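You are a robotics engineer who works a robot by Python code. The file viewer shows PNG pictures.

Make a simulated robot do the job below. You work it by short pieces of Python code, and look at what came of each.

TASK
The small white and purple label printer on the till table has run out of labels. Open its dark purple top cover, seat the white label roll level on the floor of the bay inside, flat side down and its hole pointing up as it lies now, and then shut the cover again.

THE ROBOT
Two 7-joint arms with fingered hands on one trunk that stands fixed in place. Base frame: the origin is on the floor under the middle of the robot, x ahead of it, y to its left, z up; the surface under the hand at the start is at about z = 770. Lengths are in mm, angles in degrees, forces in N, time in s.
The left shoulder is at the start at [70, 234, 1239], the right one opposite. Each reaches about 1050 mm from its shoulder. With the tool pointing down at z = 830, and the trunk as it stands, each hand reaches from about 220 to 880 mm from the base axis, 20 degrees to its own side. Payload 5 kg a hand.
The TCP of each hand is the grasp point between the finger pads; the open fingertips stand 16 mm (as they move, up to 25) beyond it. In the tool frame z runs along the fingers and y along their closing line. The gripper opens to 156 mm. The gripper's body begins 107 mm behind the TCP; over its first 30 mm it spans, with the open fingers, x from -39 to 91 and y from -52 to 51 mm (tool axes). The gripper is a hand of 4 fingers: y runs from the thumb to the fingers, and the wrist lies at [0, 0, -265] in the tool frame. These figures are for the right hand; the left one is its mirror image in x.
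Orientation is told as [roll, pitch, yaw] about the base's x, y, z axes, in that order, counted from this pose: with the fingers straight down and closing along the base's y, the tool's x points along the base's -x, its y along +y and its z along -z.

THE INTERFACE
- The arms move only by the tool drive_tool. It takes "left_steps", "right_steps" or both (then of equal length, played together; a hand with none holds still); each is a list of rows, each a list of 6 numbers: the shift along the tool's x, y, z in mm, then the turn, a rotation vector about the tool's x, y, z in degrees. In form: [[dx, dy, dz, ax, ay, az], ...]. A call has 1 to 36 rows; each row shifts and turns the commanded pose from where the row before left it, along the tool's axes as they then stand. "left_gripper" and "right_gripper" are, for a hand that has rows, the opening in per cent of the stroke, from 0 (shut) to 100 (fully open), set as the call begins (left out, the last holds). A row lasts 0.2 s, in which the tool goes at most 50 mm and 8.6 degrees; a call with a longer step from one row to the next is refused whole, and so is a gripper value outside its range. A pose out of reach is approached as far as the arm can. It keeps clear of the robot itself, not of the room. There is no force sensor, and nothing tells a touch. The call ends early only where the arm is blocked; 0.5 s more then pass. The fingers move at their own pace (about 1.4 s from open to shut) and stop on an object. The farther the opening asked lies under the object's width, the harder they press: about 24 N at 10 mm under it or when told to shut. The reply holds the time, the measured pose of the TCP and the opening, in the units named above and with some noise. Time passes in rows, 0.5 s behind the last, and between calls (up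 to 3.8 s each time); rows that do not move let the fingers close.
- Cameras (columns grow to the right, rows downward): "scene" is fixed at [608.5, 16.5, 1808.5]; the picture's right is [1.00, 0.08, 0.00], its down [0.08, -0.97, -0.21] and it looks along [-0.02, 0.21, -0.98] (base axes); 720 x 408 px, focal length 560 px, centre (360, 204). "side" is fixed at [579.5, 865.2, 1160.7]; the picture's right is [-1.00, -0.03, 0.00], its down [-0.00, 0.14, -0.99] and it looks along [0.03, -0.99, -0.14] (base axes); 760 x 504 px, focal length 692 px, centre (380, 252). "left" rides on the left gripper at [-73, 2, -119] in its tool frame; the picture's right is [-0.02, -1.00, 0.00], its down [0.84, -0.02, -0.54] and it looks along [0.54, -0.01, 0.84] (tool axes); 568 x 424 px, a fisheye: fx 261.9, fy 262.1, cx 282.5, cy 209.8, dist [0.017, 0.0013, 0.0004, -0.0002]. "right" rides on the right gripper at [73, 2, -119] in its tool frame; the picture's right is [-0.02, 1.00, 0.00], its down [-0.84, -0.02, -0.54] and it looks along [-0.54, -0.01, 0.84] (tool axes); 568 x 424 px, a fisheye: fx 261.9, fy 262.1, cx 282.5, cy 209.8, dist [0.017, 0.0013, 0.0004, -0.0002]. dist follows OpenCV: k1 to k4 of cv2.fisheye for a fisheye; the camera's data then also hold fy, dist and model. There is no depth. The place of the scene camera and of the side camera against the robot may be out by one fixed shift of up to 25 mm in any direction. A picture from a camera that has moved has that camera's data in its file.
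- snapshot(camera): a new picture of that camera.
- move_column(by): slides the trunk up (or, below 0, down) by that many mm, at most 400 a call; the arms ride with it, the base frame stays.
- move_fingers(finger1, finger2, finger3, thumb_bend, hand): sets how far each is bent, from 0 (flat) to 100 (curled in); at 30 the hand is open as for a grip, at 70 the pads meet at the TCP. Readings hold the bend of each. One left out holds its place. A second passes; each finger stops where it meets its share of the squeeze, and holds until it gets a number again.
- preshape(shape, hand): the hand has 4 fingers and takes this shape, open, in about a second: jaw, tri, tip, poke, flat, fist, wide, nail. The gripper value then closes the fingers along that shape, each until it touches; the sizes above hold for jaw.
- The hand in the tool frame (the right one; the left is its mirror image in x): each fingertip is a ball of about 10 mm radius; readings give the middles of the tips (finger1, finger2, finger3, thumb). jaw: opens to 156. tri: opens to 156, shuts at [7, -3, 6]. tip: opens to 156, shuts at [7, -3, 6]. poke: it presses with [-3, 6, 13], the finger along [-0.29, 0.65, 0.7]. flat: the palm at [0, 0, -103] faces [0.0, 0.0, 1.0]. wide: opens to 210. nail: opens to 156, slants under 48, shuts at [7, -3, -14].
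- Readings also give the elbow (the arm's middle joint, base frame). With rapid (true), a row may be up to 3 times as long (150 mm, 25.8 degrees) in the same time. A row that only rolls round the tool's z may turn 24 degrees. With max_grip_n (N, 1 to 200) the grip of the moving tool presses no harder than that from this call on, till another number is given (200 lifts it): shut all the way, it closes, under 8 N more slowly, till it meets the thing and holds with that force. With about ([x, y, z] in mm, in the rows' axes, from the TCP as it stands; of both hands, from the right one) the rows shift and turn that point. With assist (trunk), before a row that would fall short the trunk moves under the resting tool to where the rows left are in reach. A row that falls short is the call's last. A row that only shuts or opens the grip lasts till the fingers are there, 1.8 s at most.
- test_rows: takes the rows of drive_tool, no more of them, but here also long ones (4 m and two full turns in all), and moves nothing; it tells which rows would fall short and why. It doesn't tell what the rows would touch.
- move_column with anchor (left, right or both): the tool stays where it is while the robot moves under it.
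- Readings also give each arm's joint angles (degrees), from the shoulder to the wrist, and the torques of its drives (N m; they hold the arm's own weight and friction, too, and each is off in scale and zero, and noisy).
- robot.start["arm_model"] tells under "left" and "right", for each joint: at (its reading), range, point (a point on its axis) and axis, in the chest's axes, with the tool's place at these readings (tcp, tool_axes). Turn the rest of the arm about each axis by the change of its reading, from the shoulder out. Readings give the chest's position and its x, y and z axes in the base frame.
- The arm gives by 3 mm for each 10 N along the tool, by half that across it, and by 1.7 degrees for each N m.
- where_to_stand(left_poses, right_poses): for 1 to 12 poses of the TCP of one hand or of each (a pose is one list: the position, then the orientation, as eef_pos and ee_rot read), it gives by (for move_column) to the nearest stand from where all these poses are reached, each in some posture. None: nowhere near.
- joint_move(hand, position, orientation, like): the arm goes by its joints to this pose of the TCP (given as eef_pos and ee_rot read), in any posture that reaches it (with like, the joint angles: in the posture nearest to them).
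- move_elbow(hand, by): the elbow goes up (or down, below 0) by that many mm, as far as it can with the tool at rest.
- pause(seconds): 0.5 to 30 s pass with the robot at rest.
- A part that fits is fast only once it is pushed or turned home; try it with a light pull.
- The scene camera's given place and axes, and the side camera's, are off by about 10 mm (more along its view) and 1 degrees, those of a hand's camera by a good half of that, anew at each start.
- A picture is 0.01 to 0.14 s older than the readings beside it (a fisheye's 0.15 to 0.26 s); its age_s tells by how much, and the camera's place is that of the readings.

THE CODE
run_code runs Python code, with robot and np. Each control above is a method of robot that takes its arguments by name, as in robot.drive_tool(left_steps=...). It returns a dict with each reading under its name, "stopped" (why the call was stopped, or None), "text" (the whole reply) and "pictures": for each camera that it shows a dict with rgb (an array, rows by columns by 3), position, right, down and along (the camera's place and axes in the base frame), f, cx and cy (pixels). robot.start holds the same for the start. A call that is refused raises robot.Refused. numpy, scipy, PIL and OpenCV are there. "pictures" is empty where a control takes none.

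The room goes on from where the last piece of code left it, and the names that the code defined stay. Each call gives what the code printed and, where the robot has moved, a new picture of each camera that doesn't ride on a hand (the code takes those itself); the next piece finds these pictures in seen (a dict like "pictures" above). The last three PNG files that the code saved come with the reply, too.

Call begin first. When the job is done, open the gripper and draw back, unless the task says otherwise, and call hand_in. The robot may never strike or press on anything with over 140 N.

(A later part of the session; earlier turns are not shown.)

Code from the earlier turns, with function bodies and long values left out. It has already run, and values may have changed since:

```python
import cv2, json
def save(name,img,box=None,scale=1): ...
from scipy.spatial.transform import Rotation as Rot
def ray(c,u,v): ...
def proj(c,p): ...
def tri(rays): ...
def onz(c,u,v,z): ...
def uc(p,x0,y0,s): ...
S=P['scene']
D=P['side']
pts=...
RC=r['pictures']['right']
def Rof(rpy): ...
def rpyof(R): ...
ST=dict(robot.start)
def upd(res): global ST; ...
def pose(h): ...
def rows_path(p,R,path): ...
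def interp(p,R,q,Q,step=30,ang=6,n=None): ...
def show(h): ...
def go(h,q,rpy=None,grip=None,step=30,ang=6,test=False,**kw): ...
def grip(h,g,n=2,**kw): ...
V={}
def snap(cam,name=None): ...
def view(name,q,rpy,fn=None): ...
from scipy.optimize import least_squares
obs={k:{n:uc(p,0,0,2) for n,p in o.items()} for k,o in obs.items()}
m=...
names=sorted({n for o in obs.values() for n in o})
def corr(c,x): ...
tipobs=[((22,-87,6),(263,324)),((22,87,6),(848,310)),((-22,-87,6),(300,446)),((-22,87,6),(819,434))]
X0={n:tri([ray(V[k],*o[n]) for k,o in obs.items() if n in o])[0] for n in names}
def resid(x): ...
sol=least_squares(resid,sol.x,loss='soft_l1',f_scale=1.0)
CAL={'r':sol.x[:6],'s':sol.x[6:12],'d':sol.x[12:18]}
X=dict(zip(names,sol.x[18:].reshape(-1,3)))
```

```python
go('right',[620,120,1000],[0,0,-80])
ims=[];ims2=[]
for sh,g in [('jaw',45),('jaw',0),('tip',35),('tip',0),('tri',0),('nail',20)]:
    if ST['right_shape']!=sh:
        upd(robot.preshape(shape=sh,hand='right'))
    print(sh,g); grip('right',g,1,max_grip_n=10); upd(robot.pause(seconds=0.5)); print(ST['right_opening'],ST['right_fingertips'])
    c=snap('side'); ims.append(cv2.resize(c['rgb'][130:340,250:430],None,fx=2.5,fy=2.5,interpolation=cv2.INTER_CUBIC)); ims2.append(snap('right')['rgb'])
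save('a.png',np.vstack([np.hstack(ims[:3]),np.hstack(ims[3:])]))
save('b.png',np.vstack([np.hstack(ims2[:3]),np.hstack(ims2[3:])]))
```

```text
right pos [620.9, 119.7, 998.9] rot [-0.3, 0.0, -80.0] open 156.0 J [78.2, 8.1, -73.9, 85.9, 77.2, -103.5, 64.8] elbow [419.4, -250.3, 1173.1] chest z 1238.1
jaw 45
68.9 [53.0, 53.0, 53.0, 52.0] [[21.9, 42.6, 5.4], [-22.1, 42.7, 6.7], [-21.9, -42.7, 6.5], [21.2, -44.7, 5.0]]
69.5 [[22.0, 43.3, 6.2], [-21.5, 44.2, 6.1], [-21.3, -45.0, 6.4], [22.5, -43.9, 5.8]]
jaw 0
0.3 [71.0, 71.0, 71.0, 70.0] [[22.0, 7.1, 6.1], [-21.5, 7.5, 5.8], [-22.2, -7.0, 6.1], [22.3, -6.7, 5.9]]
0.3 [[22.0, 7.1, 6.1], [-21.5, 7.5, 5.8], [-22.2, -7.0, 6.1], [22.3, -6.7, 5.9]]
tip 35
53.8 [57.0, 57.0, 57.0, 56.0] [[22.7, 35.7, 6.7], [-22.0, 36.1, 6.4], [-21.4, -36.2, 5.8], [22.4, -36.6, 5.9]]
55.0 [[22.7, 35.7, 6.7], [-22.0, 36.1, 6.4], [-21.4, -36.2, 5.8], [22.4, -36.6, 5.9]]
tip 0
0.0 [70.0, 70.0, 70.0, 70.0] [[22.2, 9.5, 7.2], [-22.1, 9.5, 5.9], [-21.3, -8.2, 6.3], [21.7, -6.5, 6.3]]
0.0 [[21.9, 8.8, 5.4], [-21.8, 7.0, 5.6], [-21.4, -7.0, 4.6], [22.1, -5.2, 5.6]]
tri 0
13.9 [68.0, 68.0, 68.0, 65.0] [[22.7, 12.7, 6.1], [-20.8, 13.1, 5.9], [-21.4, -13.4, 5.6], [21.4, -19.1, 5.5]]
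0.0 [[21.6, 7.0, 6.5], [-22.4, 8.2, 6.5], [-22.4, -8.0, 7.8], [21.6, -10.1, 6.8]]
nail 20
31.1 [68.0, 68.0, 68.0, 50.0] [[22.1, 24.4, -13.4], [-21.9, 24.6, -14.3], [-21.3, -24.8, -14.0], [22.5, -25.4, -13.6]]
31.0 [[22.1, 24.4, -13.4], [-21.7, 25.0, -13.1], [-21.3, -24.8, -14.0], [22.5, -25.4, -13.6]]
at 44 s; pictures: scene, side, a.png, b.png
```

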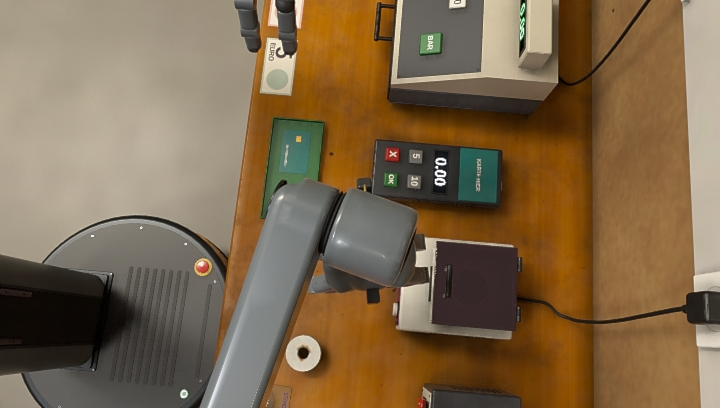

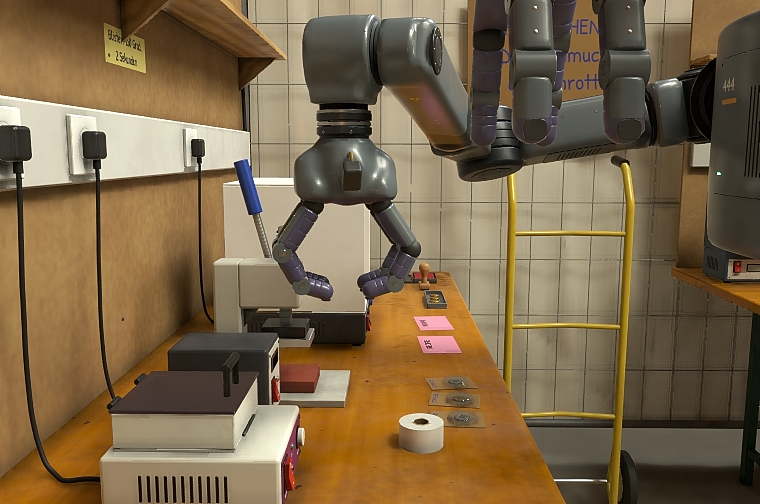

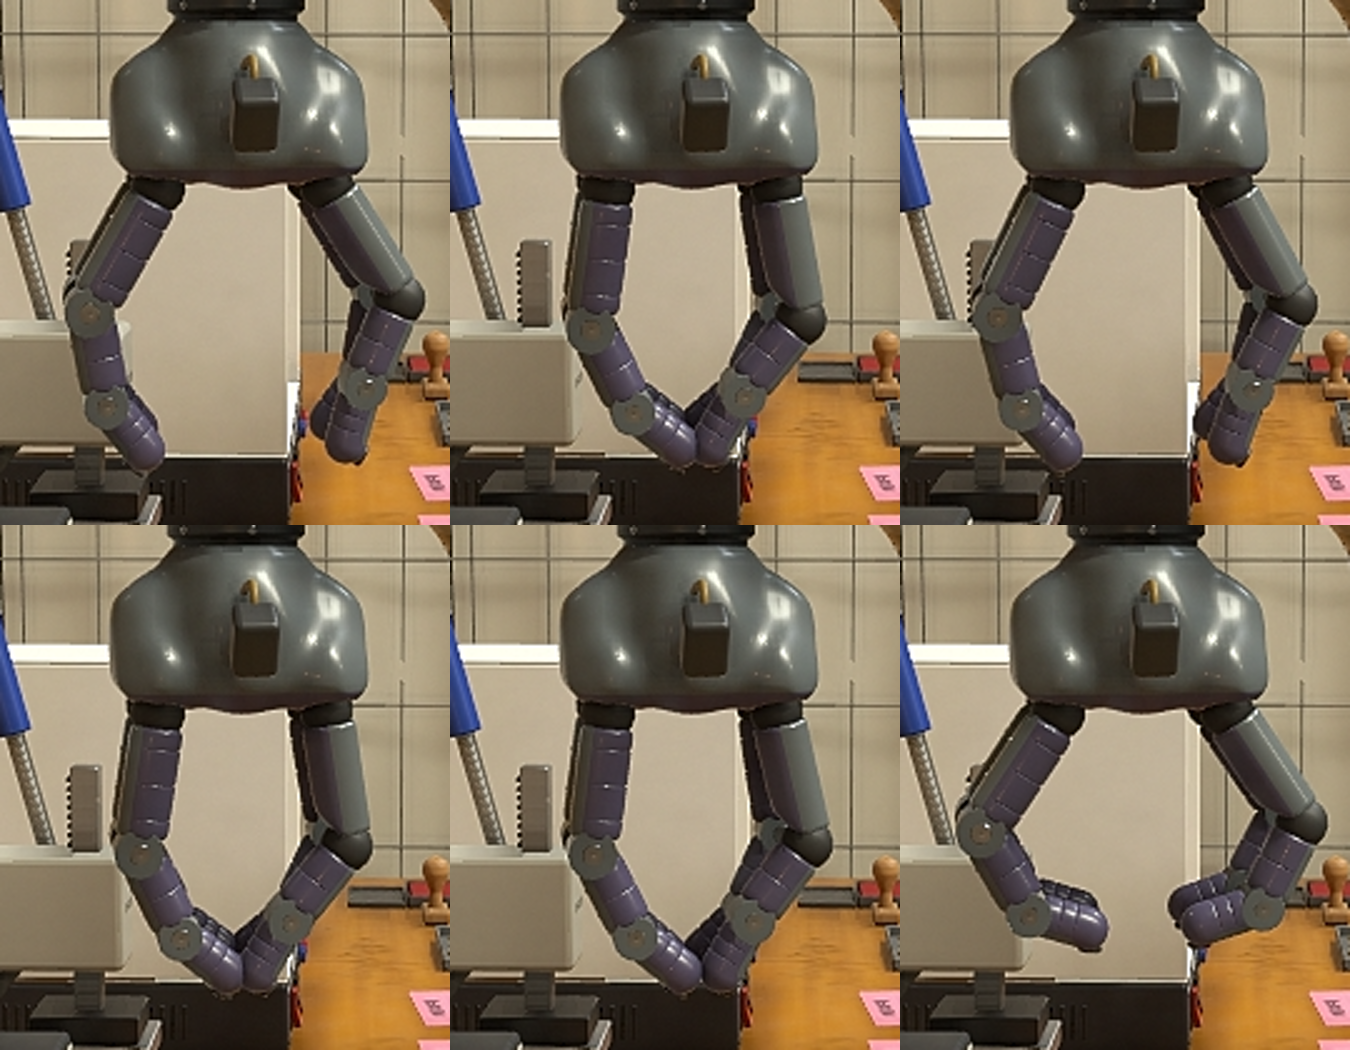

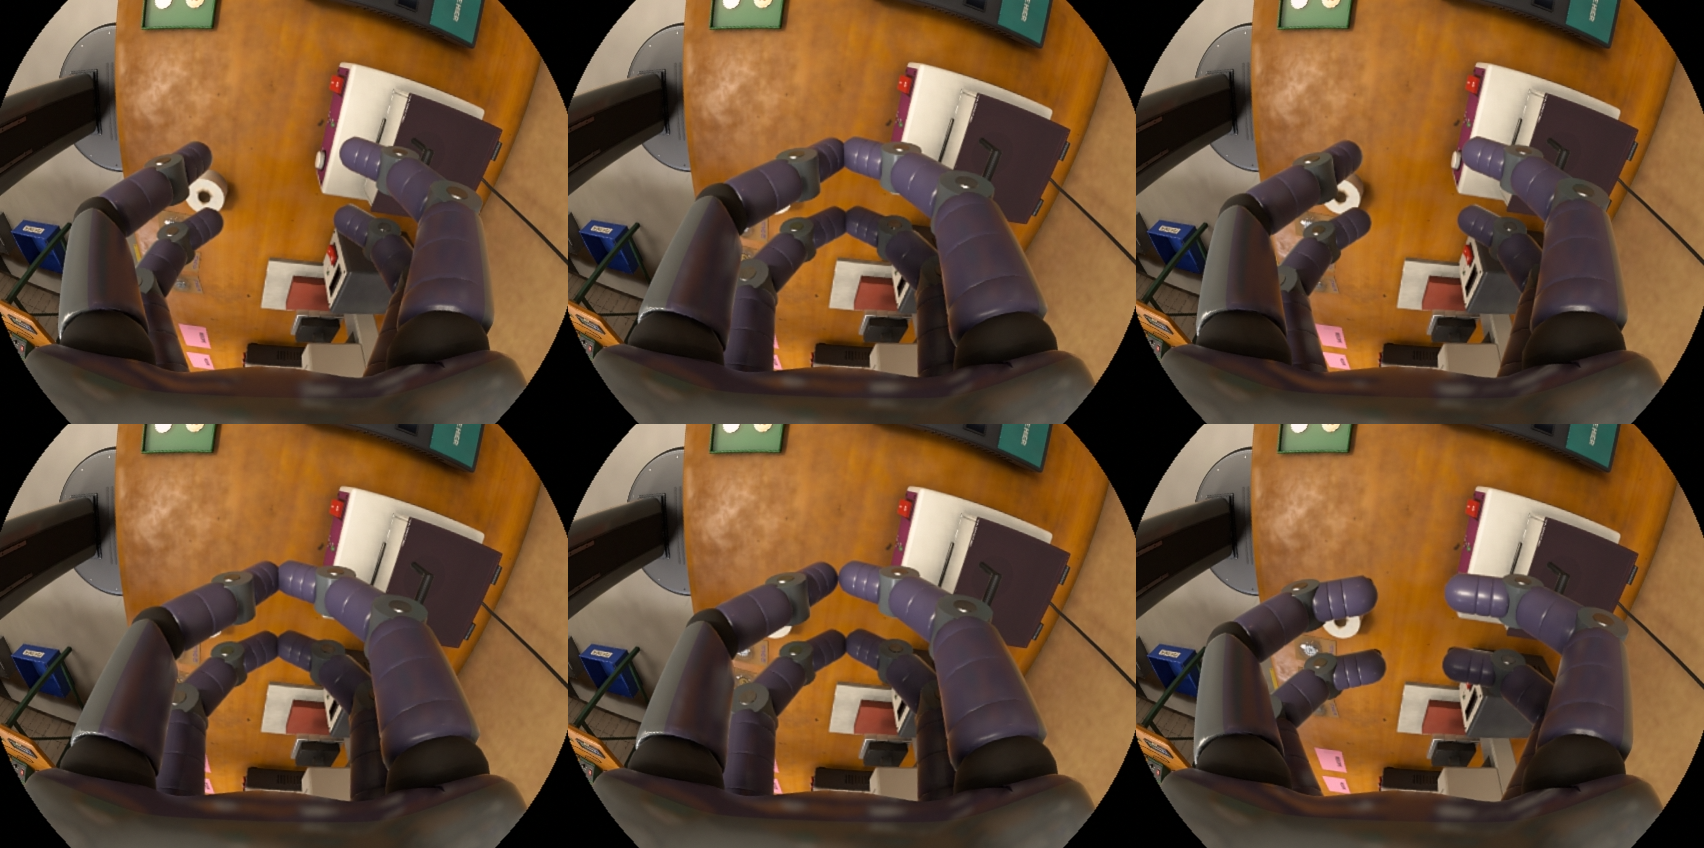

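```python
upd(robot.preshape(shape='jaw',hand='right'))
go('right',[530,-10,930],[0,0,0],grip=100); upd(robot.pause(seconds=0.5))
c=snap('right','r6'); save('a.png',c['rgb'],None,2)
def cc(c,k): return corr(c,CAL[k])
Sc=cc(S,'s');Dc=cc(D,'d')
print('plug',tri([ray(Sc,690,306),ray(Dc,30,142)]))
print('wall foot',onz(Sc,592,300,770))
print('box top corner',tri([ray(Sc,*uc((650,722),270,210,4)),ray(Dc,*uc((560,95),80,320,3))]))
HG=np.array([871.6,120.5,892.0]); HB=np.array([752.9,121.4,926.3])
AX=np.array([0.005,1,0]);AX/=np.linalg.norm(AX)
def bar(th): return HG+Rot.from_rotvec(AX*th,degrees=True).apply(HB-HG)
def RL(tilt): return Rot.from_euler('y',-tilt,degrees=True).as_matrix()@Rof([0,0,180])
TIP=np.array([-22,0,5.])
for th,tilt in [(0,30),(60,30),(90,28),(100,28),(110,28),(110,33)]:
    R=RL(tilt); p=bar(th)-R@TIP
    print(th,tilt,bar(th),p,p+R@[0,0,-265],robot.where_to_stand(left_poses=[list(map(float,list(p)+list(rpyof(R))))])['text'])
```

```text
right pos [529.1, -8.5, 930.9] rot [0.2, -0.2, -0.2] open 155.0 J [72.8, 35.2, -79.2, 118.2, 77.8, -96.9, -9.0] elbow [366.6, -406.6, 1149.8] chest z 1233.4
plug (array([ 979.4,   88.5, 1171.4]), array([2., 2.]))
wall foot [1040.1  122.9  770. ]
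box top corner (array([741.6, -45.8, 886.9]), array([0.1, 0.1]))
0 30 [752.9 121.4 926.3] [769.5 121.4 941.6] [ 637.   121.4 1171.1] by: 0.0
60 30 [ 842.   121.  1011.9] [ 858.5  121.  1027.3] [ 726.   121.  1256.8] by: 0.0
90 28 [ 905.9  120.6 1010.7] [ 923.   120.6 1025.4] [ 798.6  120.6 1259.4] by: 0.0
100 28 [ 926.   120.5 1002.9] [ 943.1  120.5 1017.7] [ 818.7  120.5 1251.7] by: None
110 28 [944.4 120.4 991.8] [ 961.5  120.4 1006.6] [ 837.1  120.4 1240.5] by: None
110 33 [944.4 120.4 991.8] [ 960.2  120.4 1008. ] [ 815.8  120.4 1230.2] by: None
at 49 s; pictures: scene, side, a.png
```

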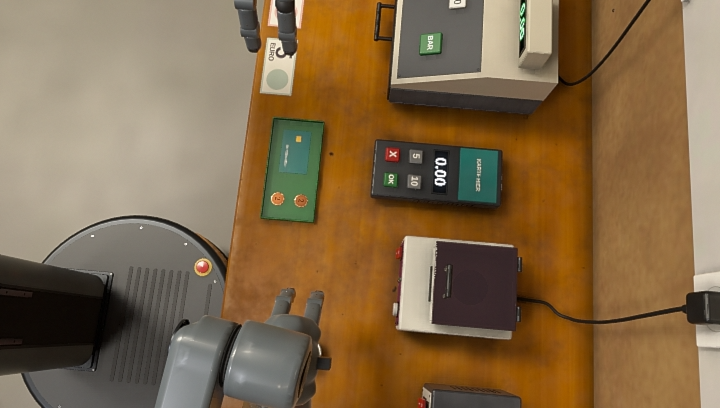

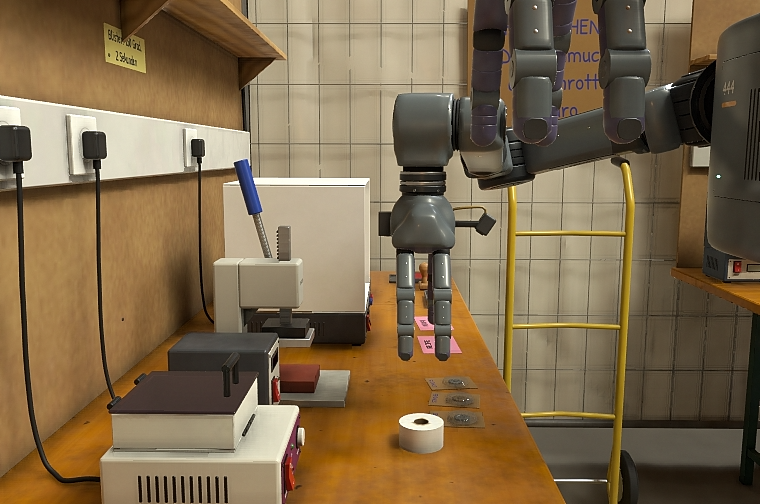

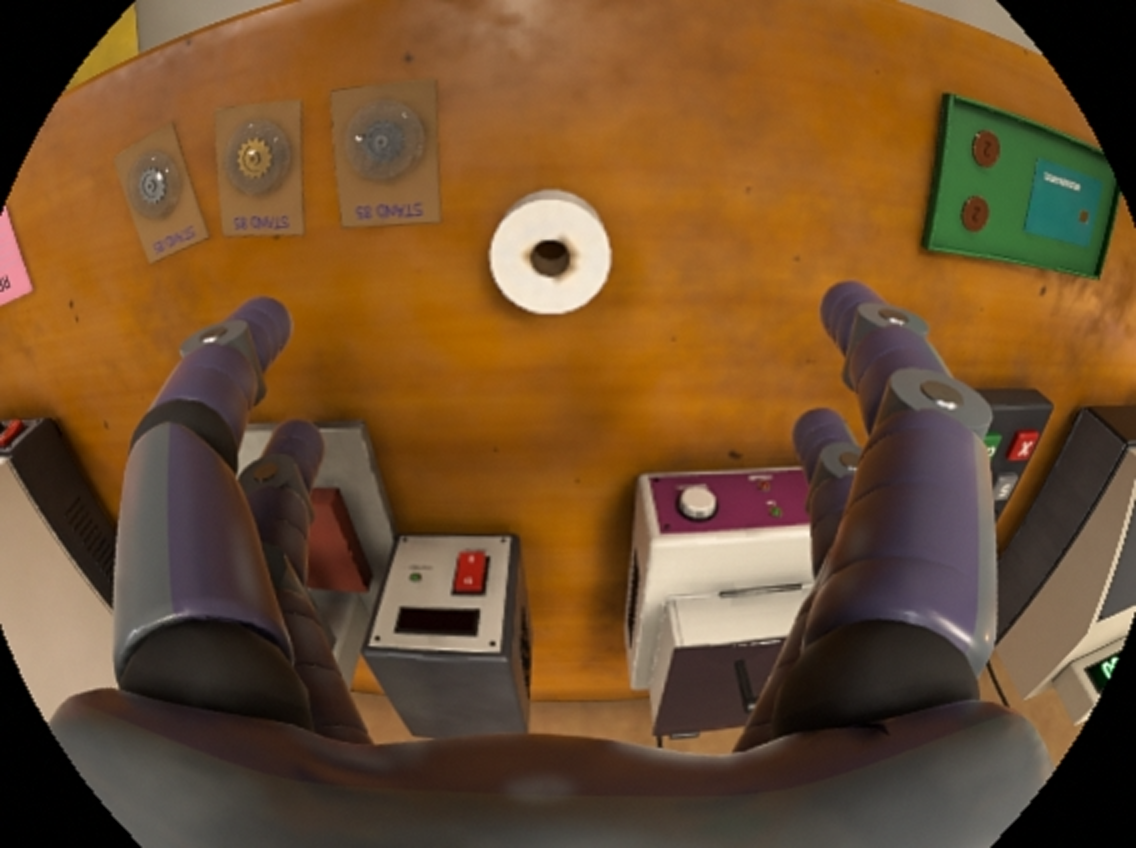

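```python
go('right',[520,-190,1000],[0,0,30])
go('left',[580,230,1040],[0,0,0])
go('left',[580,230,1040],[0,0,90],ang=8)
go('left',[600,200,1040],[0,0,179],ang=8)
upd(robot.pause(seconds=0.5))
c=snap('left','l1'); save('a.png',c['rgb'],None,2)
TIP=np.array([22,0,5.])
for th,tilt in [(0,25),(100,22),(100,25),(110,25),(110,28),(120,30)]:
    R=RL(tilt); p=bar(th)-R@TIP
    print(th,tilt,bar(th),p,p+R@[0,0,-265],robot.where_to_stand(left_poses=[list(map(float,list(p)+list(rpyof(R))))])['text'])
go('left',[700,121,990],RL(25)); upd(robot.pause(seconds=0.5))
c=snap('left','l2'); save('b.png',c['rgb'],None,2)
```

```text
right pos [520.9, -191.8, 1000.1] rot [0.1, 0.0, 30.3] open 155.0 J [76.3, 62.5, -71.2, 129.2, 89.3, -98.9, -54.6] elbow [258.1, -529.0, 1199.8] chest z 1233.7
left pos [580.1, 230.6, 1040.1] rot [-0.1, -0.1, 0.0] open 155.8 J [95.7, 59.7, -88.8, 98.3, -86.3, 95.8, -51.2] elbow [273.5, 517.8, 1264.0] chest z 1239.2
left pos [579.8, 231.1, 1039.4] rot [0.2, -0.1, 90.3] open 155.8 J [97.5, 59.5, -90.3, 98.1, -85.5, 95.8, 39.0] elbow [274.1, 521.6, 1261.6] chest z 1235.4
left pos [601.2, 198.7, 1040.4] rot [-0.2, 0.0, 178.9] open 155.8 J [98.0, 53.6, -91.6, 93.9, -85.1, 94.7, 129.2] elbow [304.8, 495.7, 1270.5] chest z 1237.2
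0 25 [752.9 121.4 926.3] [730.8 121.4 921.5] [ 618.9  121.4 1161.7] by: 0.0
100 22 [ 926.   120.5 1002.9] [903.7 120.5 999.3] [ 804.5  120.5 1245. ] by: 0.0
100 25 [ 926.   120.5 1002.9] [903.9 120.5 998.2] [ 791.9  120.5 1238.3] by: 0.0
110 25 [944.4 120.4 991.8] [922.4 120.4 987. ] [ 810.4  120.4 1227.2] by: None
110 28 [944.4 120.4 991.8] [922.7 120.4 985.9] [ 798.2  120.4 1219.9] by: 0.0
120 30 [960.7 120.4 977.6] [939.1 120.4 971. ] [ 806.6  120.4 1200.5] by: 0.0
left pos [699.3, 119.4, 989.5] rot [-0.1, 24.7, 180.1] open 155.8 J [95.2, 45.7, -94.4, 95.3, -105.8, 73.3, 142.5] elbow [338.9, 461.3, 1259.0] chest z 1237.2
at 61 s; pictures: scene, side, a.png, b.png
```

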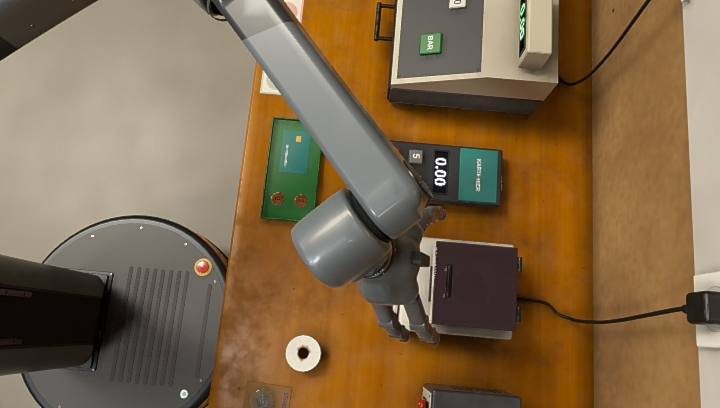

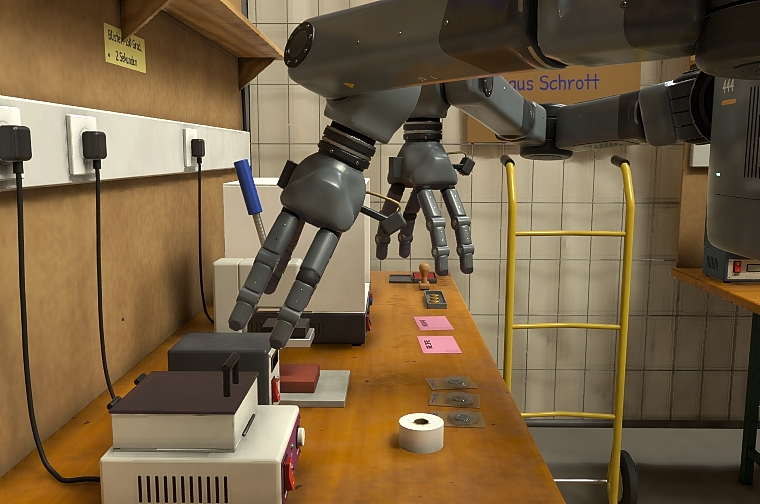

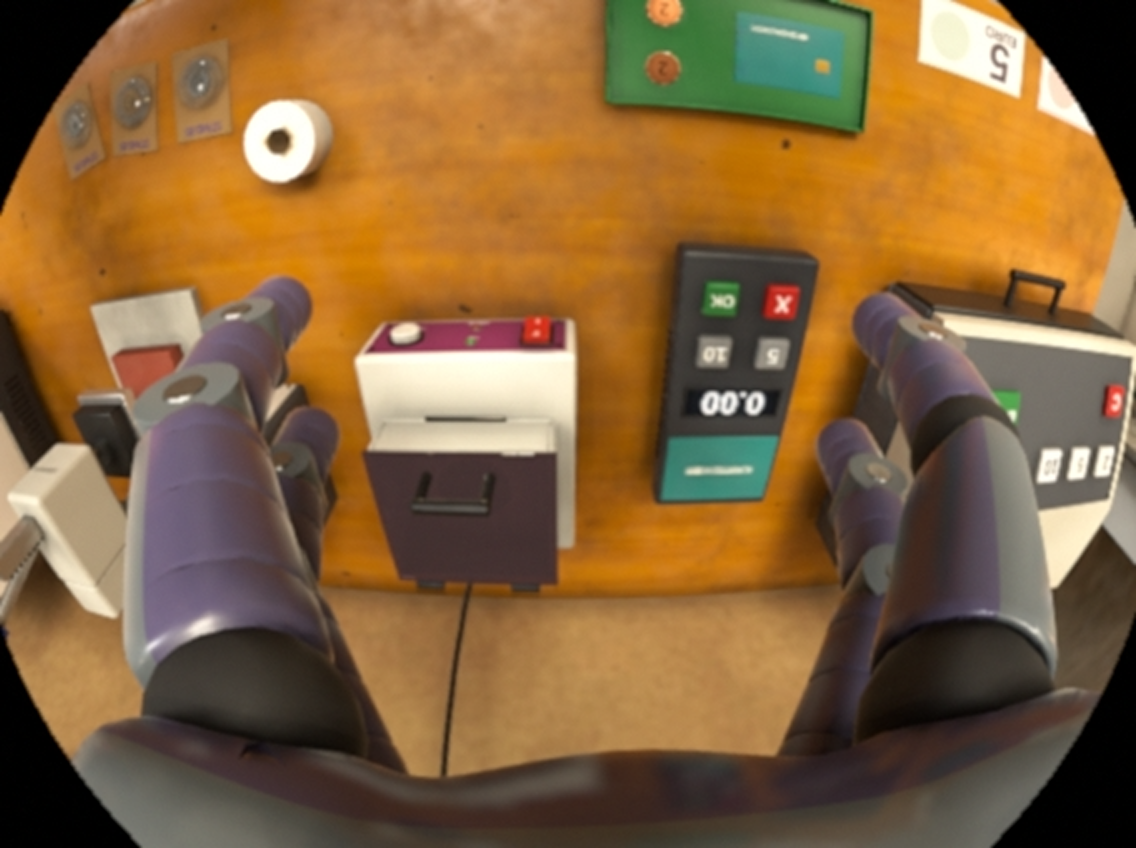

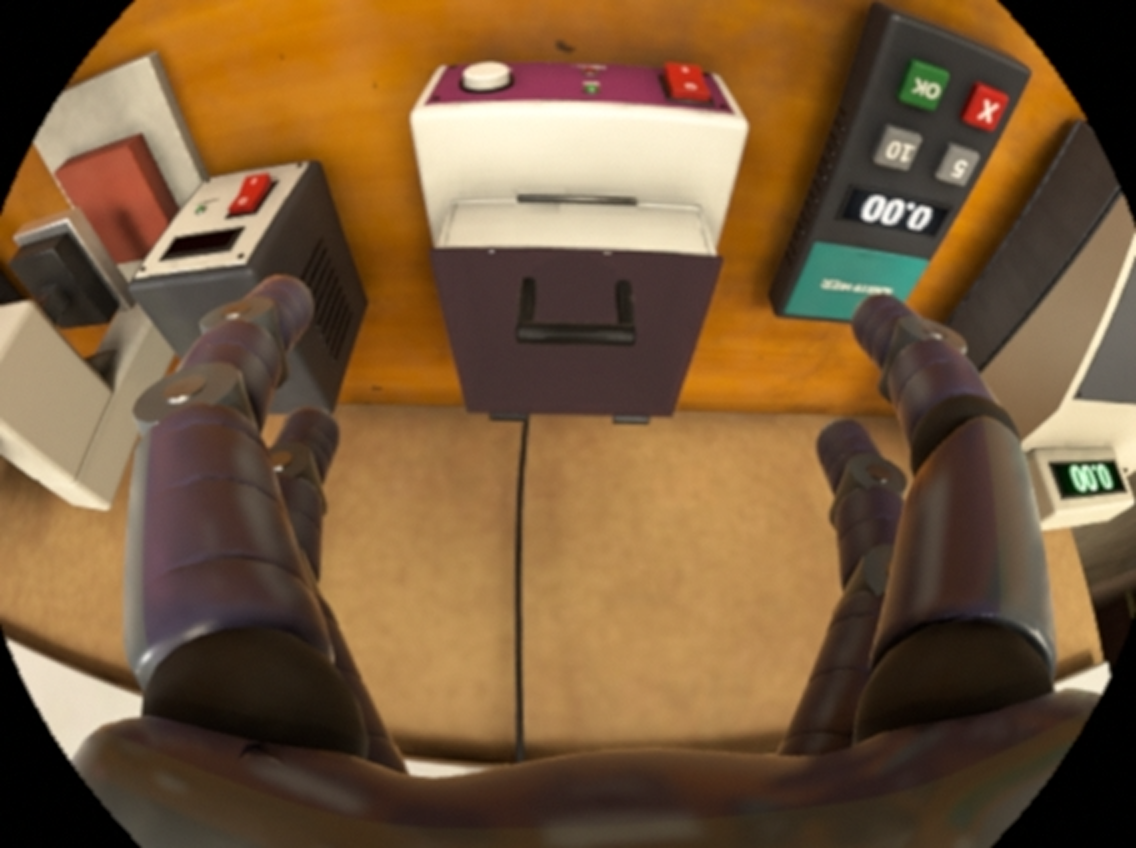

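```python
del obs['r1']['spot']
new={'l1':{'FR':(364,451),'FL':(557,454),'BR':(401,579),'BL':(557,584),'hR':(413,507),'hL':(489,509),'gR':(431,584),'gL':(526,587),'roll':(279,141),'spot':(464,308),'spot2':(786,144),'led':(472,342),'OK':(722,299),'X':(781,303),'spot3':(103,272)},
'l2':{'FR':(432,248),'FL':(722,257),'BR':(468,413),'BL':(673,416),'hR':(517,333),'hL':(636,335),'gR':(509,416),'gL':(631,419),'spot':(565,46),'led':(591,89),'OK':(925,86),'X':(987,108),'pR':(528,283),'pL':(624,286)},
'r6':{'roll':(550,258),'spot':(736,455),'spot2':(1043,291),'led':(775,511),'spot3':(72,304),'FR':(672,648),'BR':(655,736),'X':(1026,446)}}
for k,o in new.items(): obs[k]={n:uc(p,0,0,2) for n,p in o.items()}
tipobsL=[((-22,88,6),(284,304)),((-22,-88,6),(879,321)),((22,88,6),(313,433)),((22,-88,6),(843,445))]
def resid(x):
    cal={'r':x[:6],'s':x[6:12],'d':x[12:18],'l':x[18:24]}; X=dict(zip(names,x[24:].reshape(-1,3))); out=[]
    for k,o in obs.items():
        c=corr(V[k],cal[k[0]])
        for n,uv in o.items(): out+=list(proj(c,X[n])-uv)
    for k,to in(('r2',tipobs),('l2',tipobsL)):
        c=corr(V[k],cal[k[0]]); p,R=V[k]['tool']
        for t,uv in to: out+=list((proj(c,p+R@np.array(t))-uc(uv,0,0,2))/1.5)
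    out+=list(x[:3]/6)+list(x[3:6]/0.7)+list(x[6:9]/25)+list(x[9:12]/1.5)+list(x[12:15]/25)+list(x[15:18]/1.5)+list(x[18:21]/6)+list(x[21:24]/0.7)
    return np.array(out)
sol=least_squares(resid,np.r_[CAL['r'],CAL['s'],CAL['d'],np.zeros(6),np.concatenate([X[n] for n in names])],loss='soft_l1')
CAL={'r':sol.x[:6],'s':sol.x[6:12],'d':sol.x[12:18],'l':sol.x[18:24]}; X=dict(zip(names,sol.x[24:].reshape(-1,3)))
print(CAL); print(sol.fun[-40:-24]*1.5)
for k,o in obs.items():
    c=corr(V[k],CAL[k[0]])
    print(k,{n:(proj(c,X[n])-uv).round(1).tolist() for n,uv in o.items() if np.linalg.norm(proj(c,X[n])-uv)>1.2})
for n in names: print(n,X[n])
for b in (50,57,62):
    res=upd(robot.move_fingers(finger2=b,finger3=b,hand='left')); print(b,ST['left_bend'],ST['left_fingertips'],ST['left_opening'])
res=upd(robot.move_fingers(finger2=52,finger3=52,hand='left')); print(ST['left_bend'],ST['left_fingertips'],ST['left_opening'])
save('a.png',snap('left')['rgb'],None,2)
```

```text
{'r': array([ 3.5,  5.7, -4.7, -0.2,  0.1,  0.2]), 's': array([  4.4, -13. ,  13.5,   0.5,   0.6,  -0.4]), 'd': array([  0.7,  -0.8, -10. ,  -0.3,   1.1,   0.2]), 'l': array([-3.5,  6.3, -2.1,  0.2, -0.4,  0.2])}
[-1.   1.5 -0.5 -0.3 -0.4  0.2 -0.7 -0.2 -4.8  0.3 -0.1 -1.4 -3.5 -0.8
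 -1.1 -1.9]
r1 {'spot3': [-16.3, -12.7]}
r2 {'led': [0.1, 1.5], 'spot3': [0.1, 3.5]}
r3 {'FR': [-2.5, 1.4]}
r4 {'FR': [-0.4, -1.5], 'FL': [-1.5, -0.8], 'hR': [0.7, -1.9], 'hL': [-0.8, -1.0], 'gR': [0.1, -1.3]}
r5 {}
s1 {}
d1 {}
r0 {'roll': [1.8, -0.1]}
l1 {'spot3': [-0.2, -15.9]}
l2 {}
r6 {'roll': [0.8, -1.3], 'led': [1.3, -0.1], 'spot3': [45.8, 1.1], 'FR': [2.0, 0.3]}
BL [866.8 186.2 891.6]
BR [866.5  54.2 891.5]
FL [734.7 186.6 890.9]
FR [734.4  54.4 889.6]
OK [656.3 306.6 811.2]
X [656.3 354.  812.2]
gL [871.8 159.7 891.2]
gR [871.5  80.  890.9]
hL [752.8 146.  925.3]
hR [752.3  95.3 925.7]
led [684.3 125.7 826.3]
pL [753.2 142.6 893. ]
pR [752.9  98.4 892.9]
roll [529.4 -12.  800.2]
spot [679.9 112.  770.3]
spot2 [541.9 360.  769.3]
spot3 [ 596.8 -464.1  588.1]
50 [30.0, 41.0, 41.0, 31.0] [[-22.0, 88.7, 6.3], [21.9, 64.8, 10.3], [21.4, -65.0, 10.0], [-22.0, -87.2, 5.8]] 160.3
57 [30.0, 55.0, 55.0, 33.0] [[-22.0, 88.7, 6.3], [21.4, 39.4, 6.6], [21.2, -38.7, 7.2], [-22.3, -87.4, 5.6]] 160.2
62 [30.0, 62.0, 62.0, 33.0] [[-22.0, 88.7, 6.3], [22.7, 25.8, 6.0], [21.5, -25.5, 5.5], [-22.3, -87.4, 5.6]] 160.5
[30.0, 52.0, 52.0, 33.0] [[-22.0, 88.7, 6.3], [22.4, 43.7, 6.0], [22.0, -42.6, 6.3], [-21.4, -86.9, 6.0]] 160.2
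at 66 s; pictures: scene, side, a.png
```

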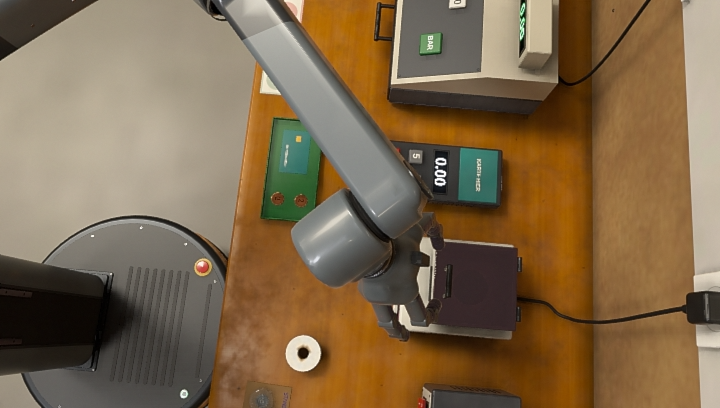

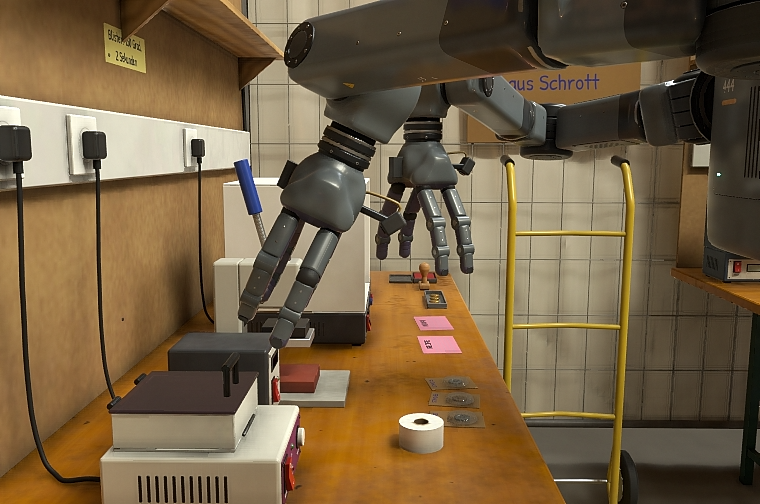

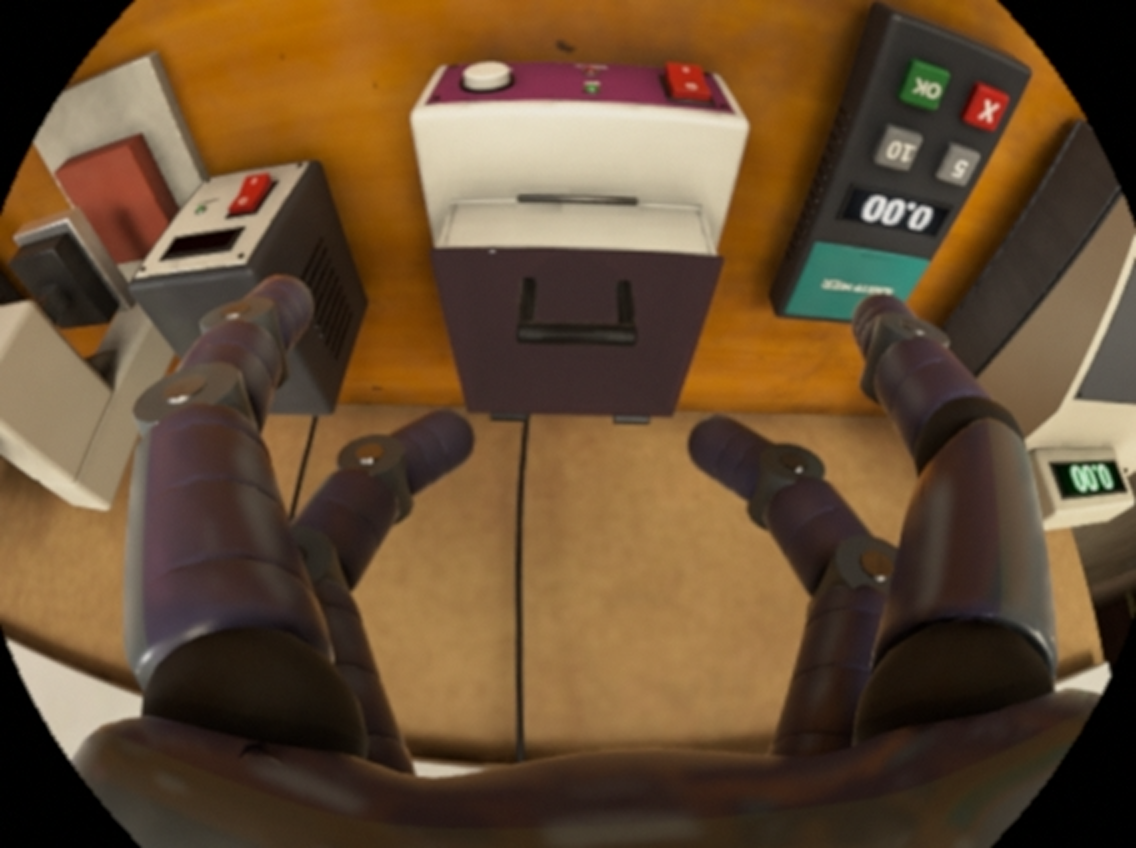

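```python
for o in obs.values(): o.pop('spot3',None)
names=sorted({n for o in obs.values() for n in o})
sol=least_squares(resid,np.r_[CAL['r'],CAL['s'],CAL['d'],CAL['l'],np.concatenate([X[n] for n in names])],loss='soft_l1')
CAL={'r':sol.x[:6],'s':sol.x[6:12],'d':sol.x[12:18],'l':sol.x[18:24]}; X=dict(zip(names,sol.x[24:].reshape(-1,3)))
HB=(X['hL']+X['hR'])/2; HG=(X['gL']+X['gR'])/2; print(HB,HG,X['roll'])
TIP=np.array([22,0,5.5])
R=RL(25); p=HB-R@TIP
go('left',p-R[:,2]*35,R); go('left',p,R,step=8); upd(robot.pause(seconds=0.5))
def report(h='left'):
    p,R=pose(h); print('tips',[ (p+R@np.array(t)).round(1).tolist() for t in ST[h+'_fingertips']],ST[h+'_bend'])
report()
def pics(h='left',box=(90,230,330,450)):
    c=snap(h); save('a.png',c['rgb'],None,2)
    d=snap('side'); save('b.png',d['rgb'],box,4); return c,d
c,d=pics()
```

```text
[752.6 120.7 925.5] [871.7 119.9 891.1] [529.5 -11.9 800.1]
left pos [716.2, 121.8, 954.6] rot [0.0, 25.3, -179.5] open 160.3 J [92.2, 44.0, -95.4, 92.2, -108.5, 69.9, 142.7] elbow [346.6, 452.6, 1244.3] chest z 1237.2
left pos [730.4, 121.2, 920.8] rot [0.0, 25.1, 179.8] open 160.3 J [90.8, 41.8, -97.7, 88.4, -108.8, 66.4, 141.7] elbow [354.8, 441.8, 1234.8] chest z 1234.7
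tips [[713.1, 32.7, 905.8], [753.4, 77.5, 924.9], [753.4, 163.8, 924.4], [714.2, 208.3, 906.3]] [30.0, 52.0, 52.0, 33.0]
at 68 s; pictures: scene, side, a.png, b.png
```

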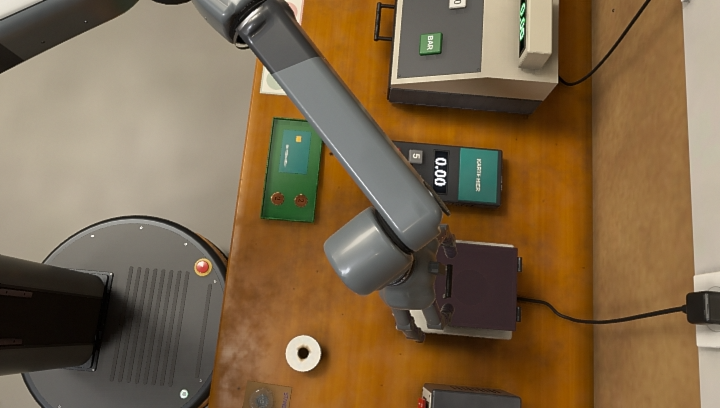

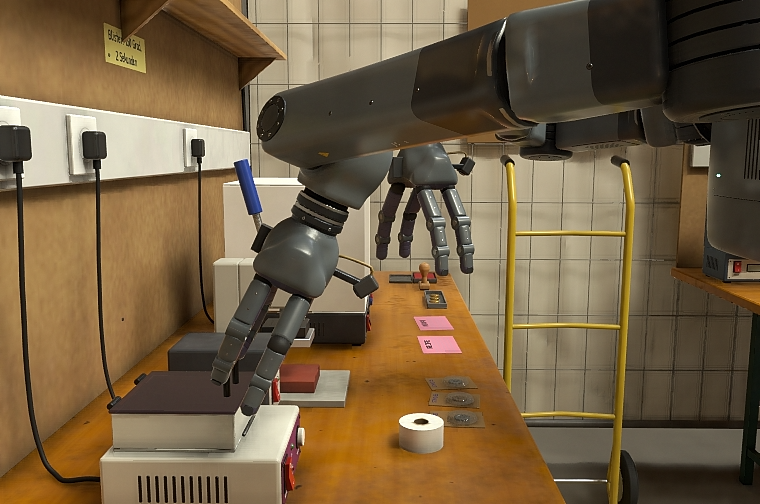

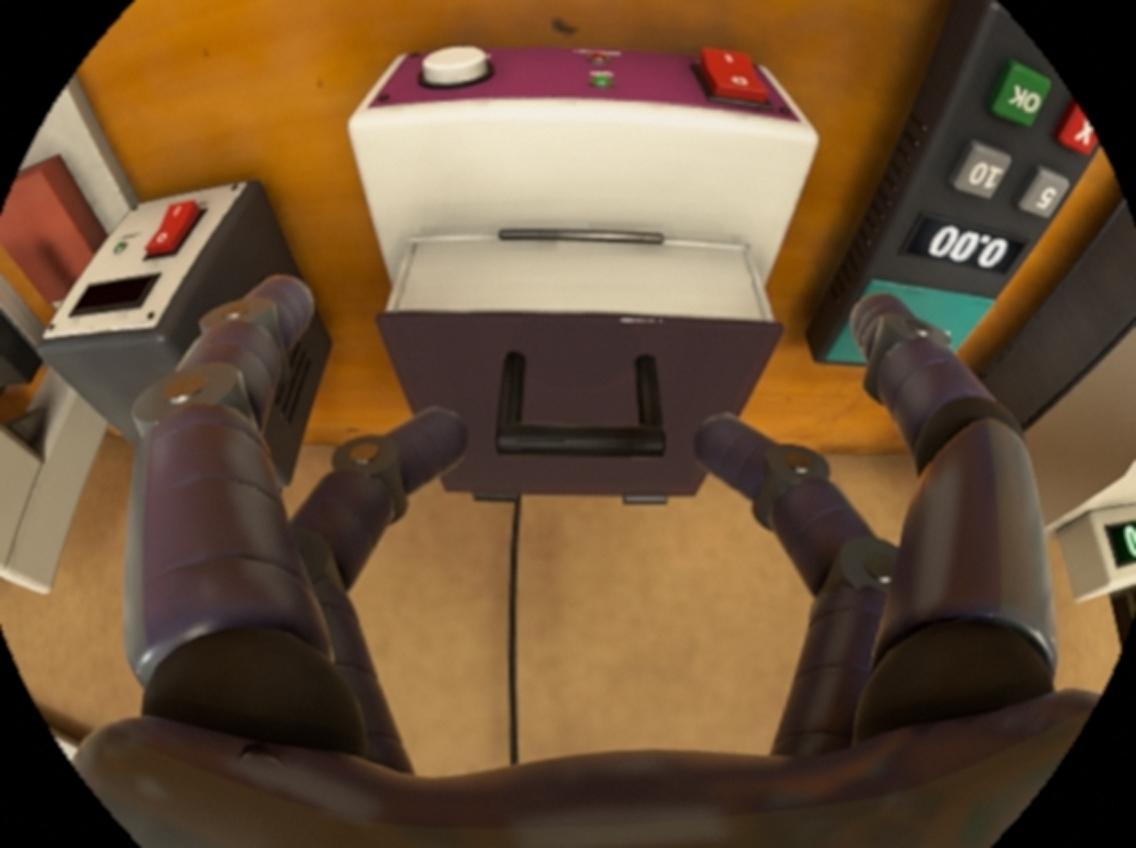

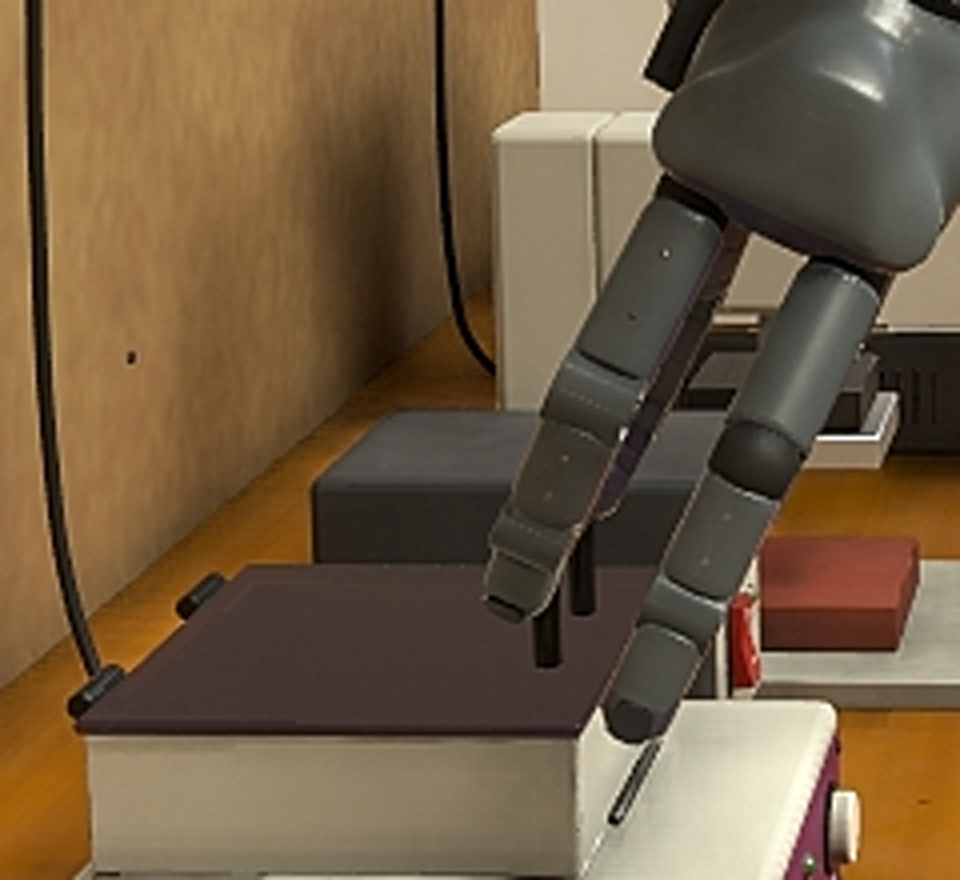

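```python
def overlay(c,k,points,box,s,name):
    x0,y0,x1,y1=box; im=cv2.resize(c['rgb'][y0:y1,x0:x1],None,fx=s,fy=s,interpolation=cv2.INTER_CUBIC).copy()
    cq=cc(c,k)
    for P_,rad in points:
        uv=proj(cq,P_); q=((uv-[x0,y0]+.5)*s-.5); rr=max(2,int(rad*cq['f']/np.linalg.norm(P_-cq['position'])*s))
        cv2.circle(im,(int(round(q[0])),int(round(q[1]))),rr,(0,255,0),1)
    save(name,im)
p,R=pose('left'); tips=[p+R@np.array(t) for t in ST['left_fingertips']]
overlay(d,'d',[(t,10) for t in tips]+[(X['hL'],4),(X['hR'],4),(X['pL'],3),(X['pR'],3)],(190,320,290,430),9,'a.png')
s=snap('scene')
overlay(s,'s',[(t,10) for t in tips]+[(X['hL'],4),(X['hR'],4)],(385,215,495,350),7,'b.png')
c=snap('right')
overlay(c,'r',[(t,10) for t in tips]+[(X['hL'],4),(X['hR'],4)],(280,220,450,350),6,'c.png')
```

```text
at 68 s; pictures: a.png, b.png, c.png
```

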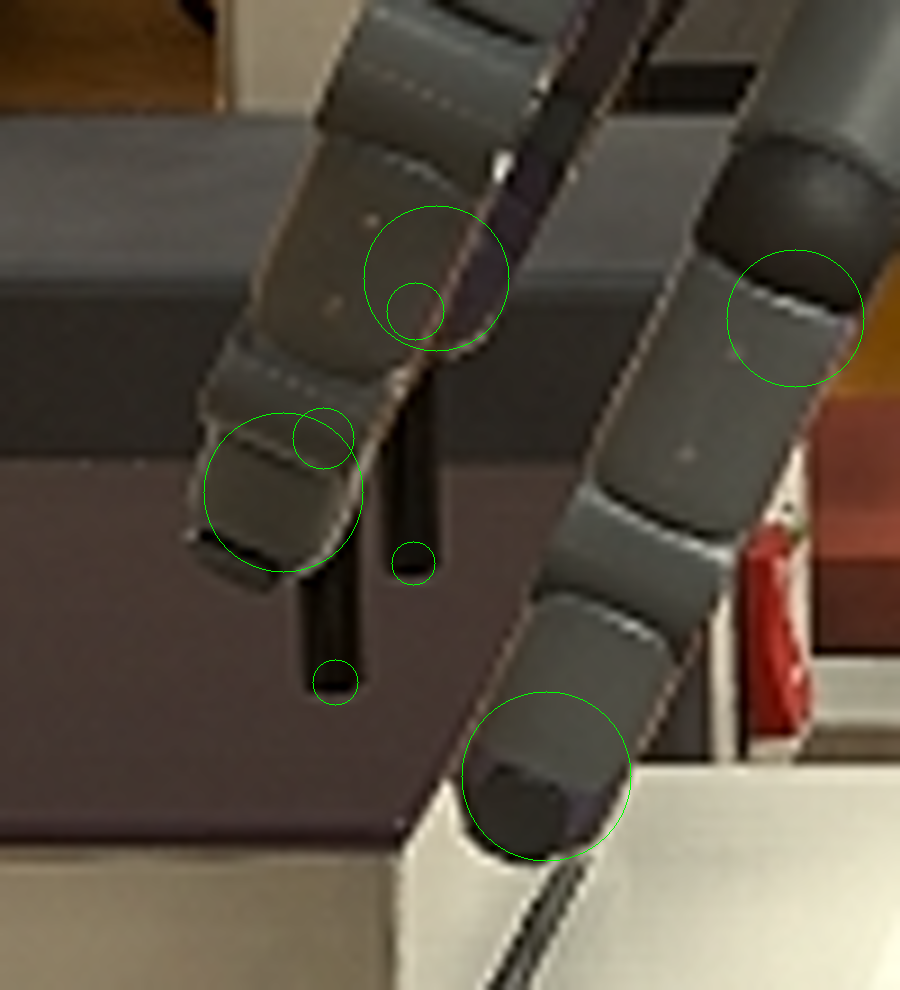

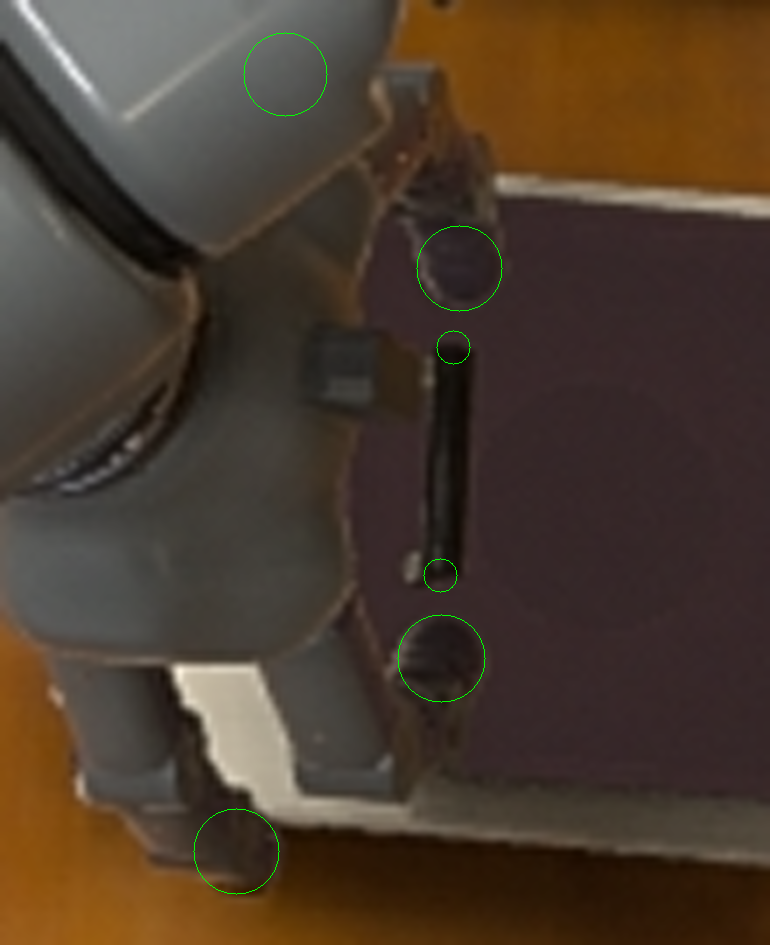

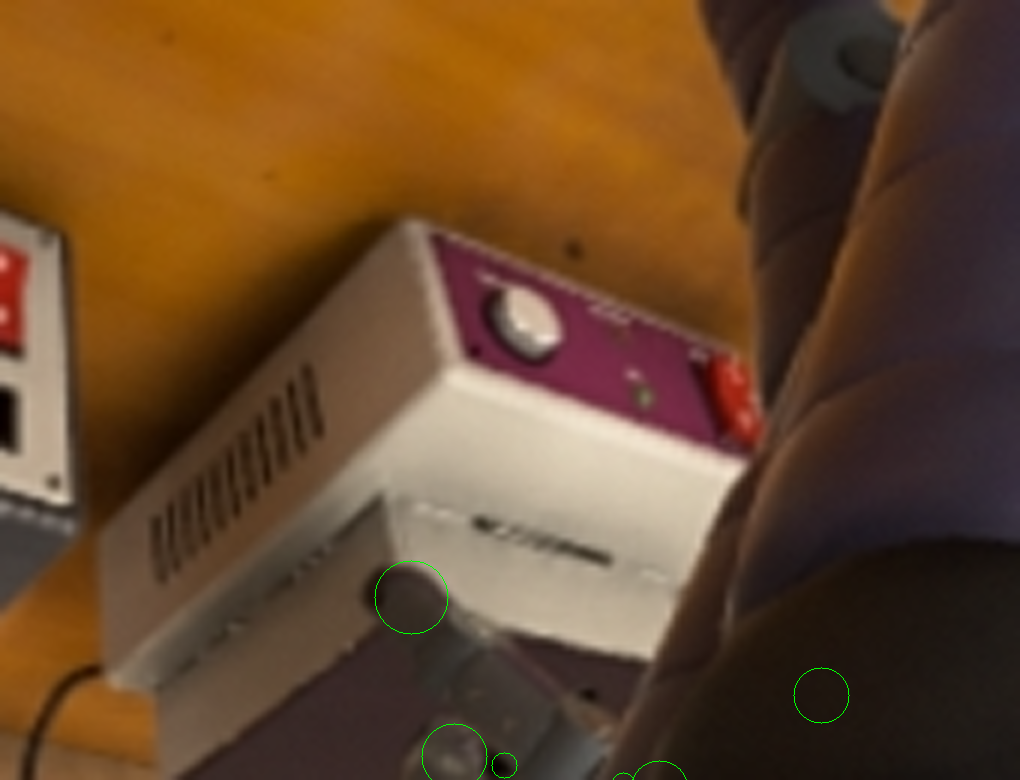

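```python
p,R=pose('left')
go('left',p+[-1.2,0,0.3],R)
upd(robot.move_fingers(finger2=56,finger3=56,hand='left')); report()
upd(robot.move_fingers(finger2=70,finger3=70,hand='left')); report()
upd(robot.pause(seconds=0.5)); report(); show('left'); print(ST['left_joint torques'])
c,d=pics()
```

```text
left pos [729.9, 121.1, 920.5] rot [0.0, 25.1, 179.8] open 160.3 J [90.8, 41.9, -97.7, 88.5, -108.9, 66.4, 141.8] elbow [353.2, 445.1, 1233.9] chest z 1234.7
tips [[712.3, 32.6, 905.6], [752.2, 83.8, 923.6], [752.4, 157.5, 923.5], [712.8, 210.1, 906.1]] [30.0, 56.0, 56.0, 33.0]
tips [[710.7, 31.6, 908.0], [752.9, 85.6, 922.4], [752.3, 153.2, 922.1], [710.8, 209.1, 908.7]] [30.0, 56.0, 57.0, 33.0]
tips [[710.7, 31.6, 908.2], [752.9, 85.6, 922.6], [752.3, 153.2, 922.3], [710.8, 209.1, 908.9]] [30.0, 56.0, 57.0, 33.0]
left pos [728.0, 120.3, 923.4] rot [-0.1, 25.3, 179.9] open 160.5 J [91.0, 42.1, -97.6, 88.9, -109.0, 66.4, 141.9] elbow [350.6, 445.7, 1234.3] chest z 1234.7
[32.72, 0.64, 12.76, -1.17, 0.46, -0.11, -0.06]
at 71 s; pictures: scene, side, a.png, b.png
```

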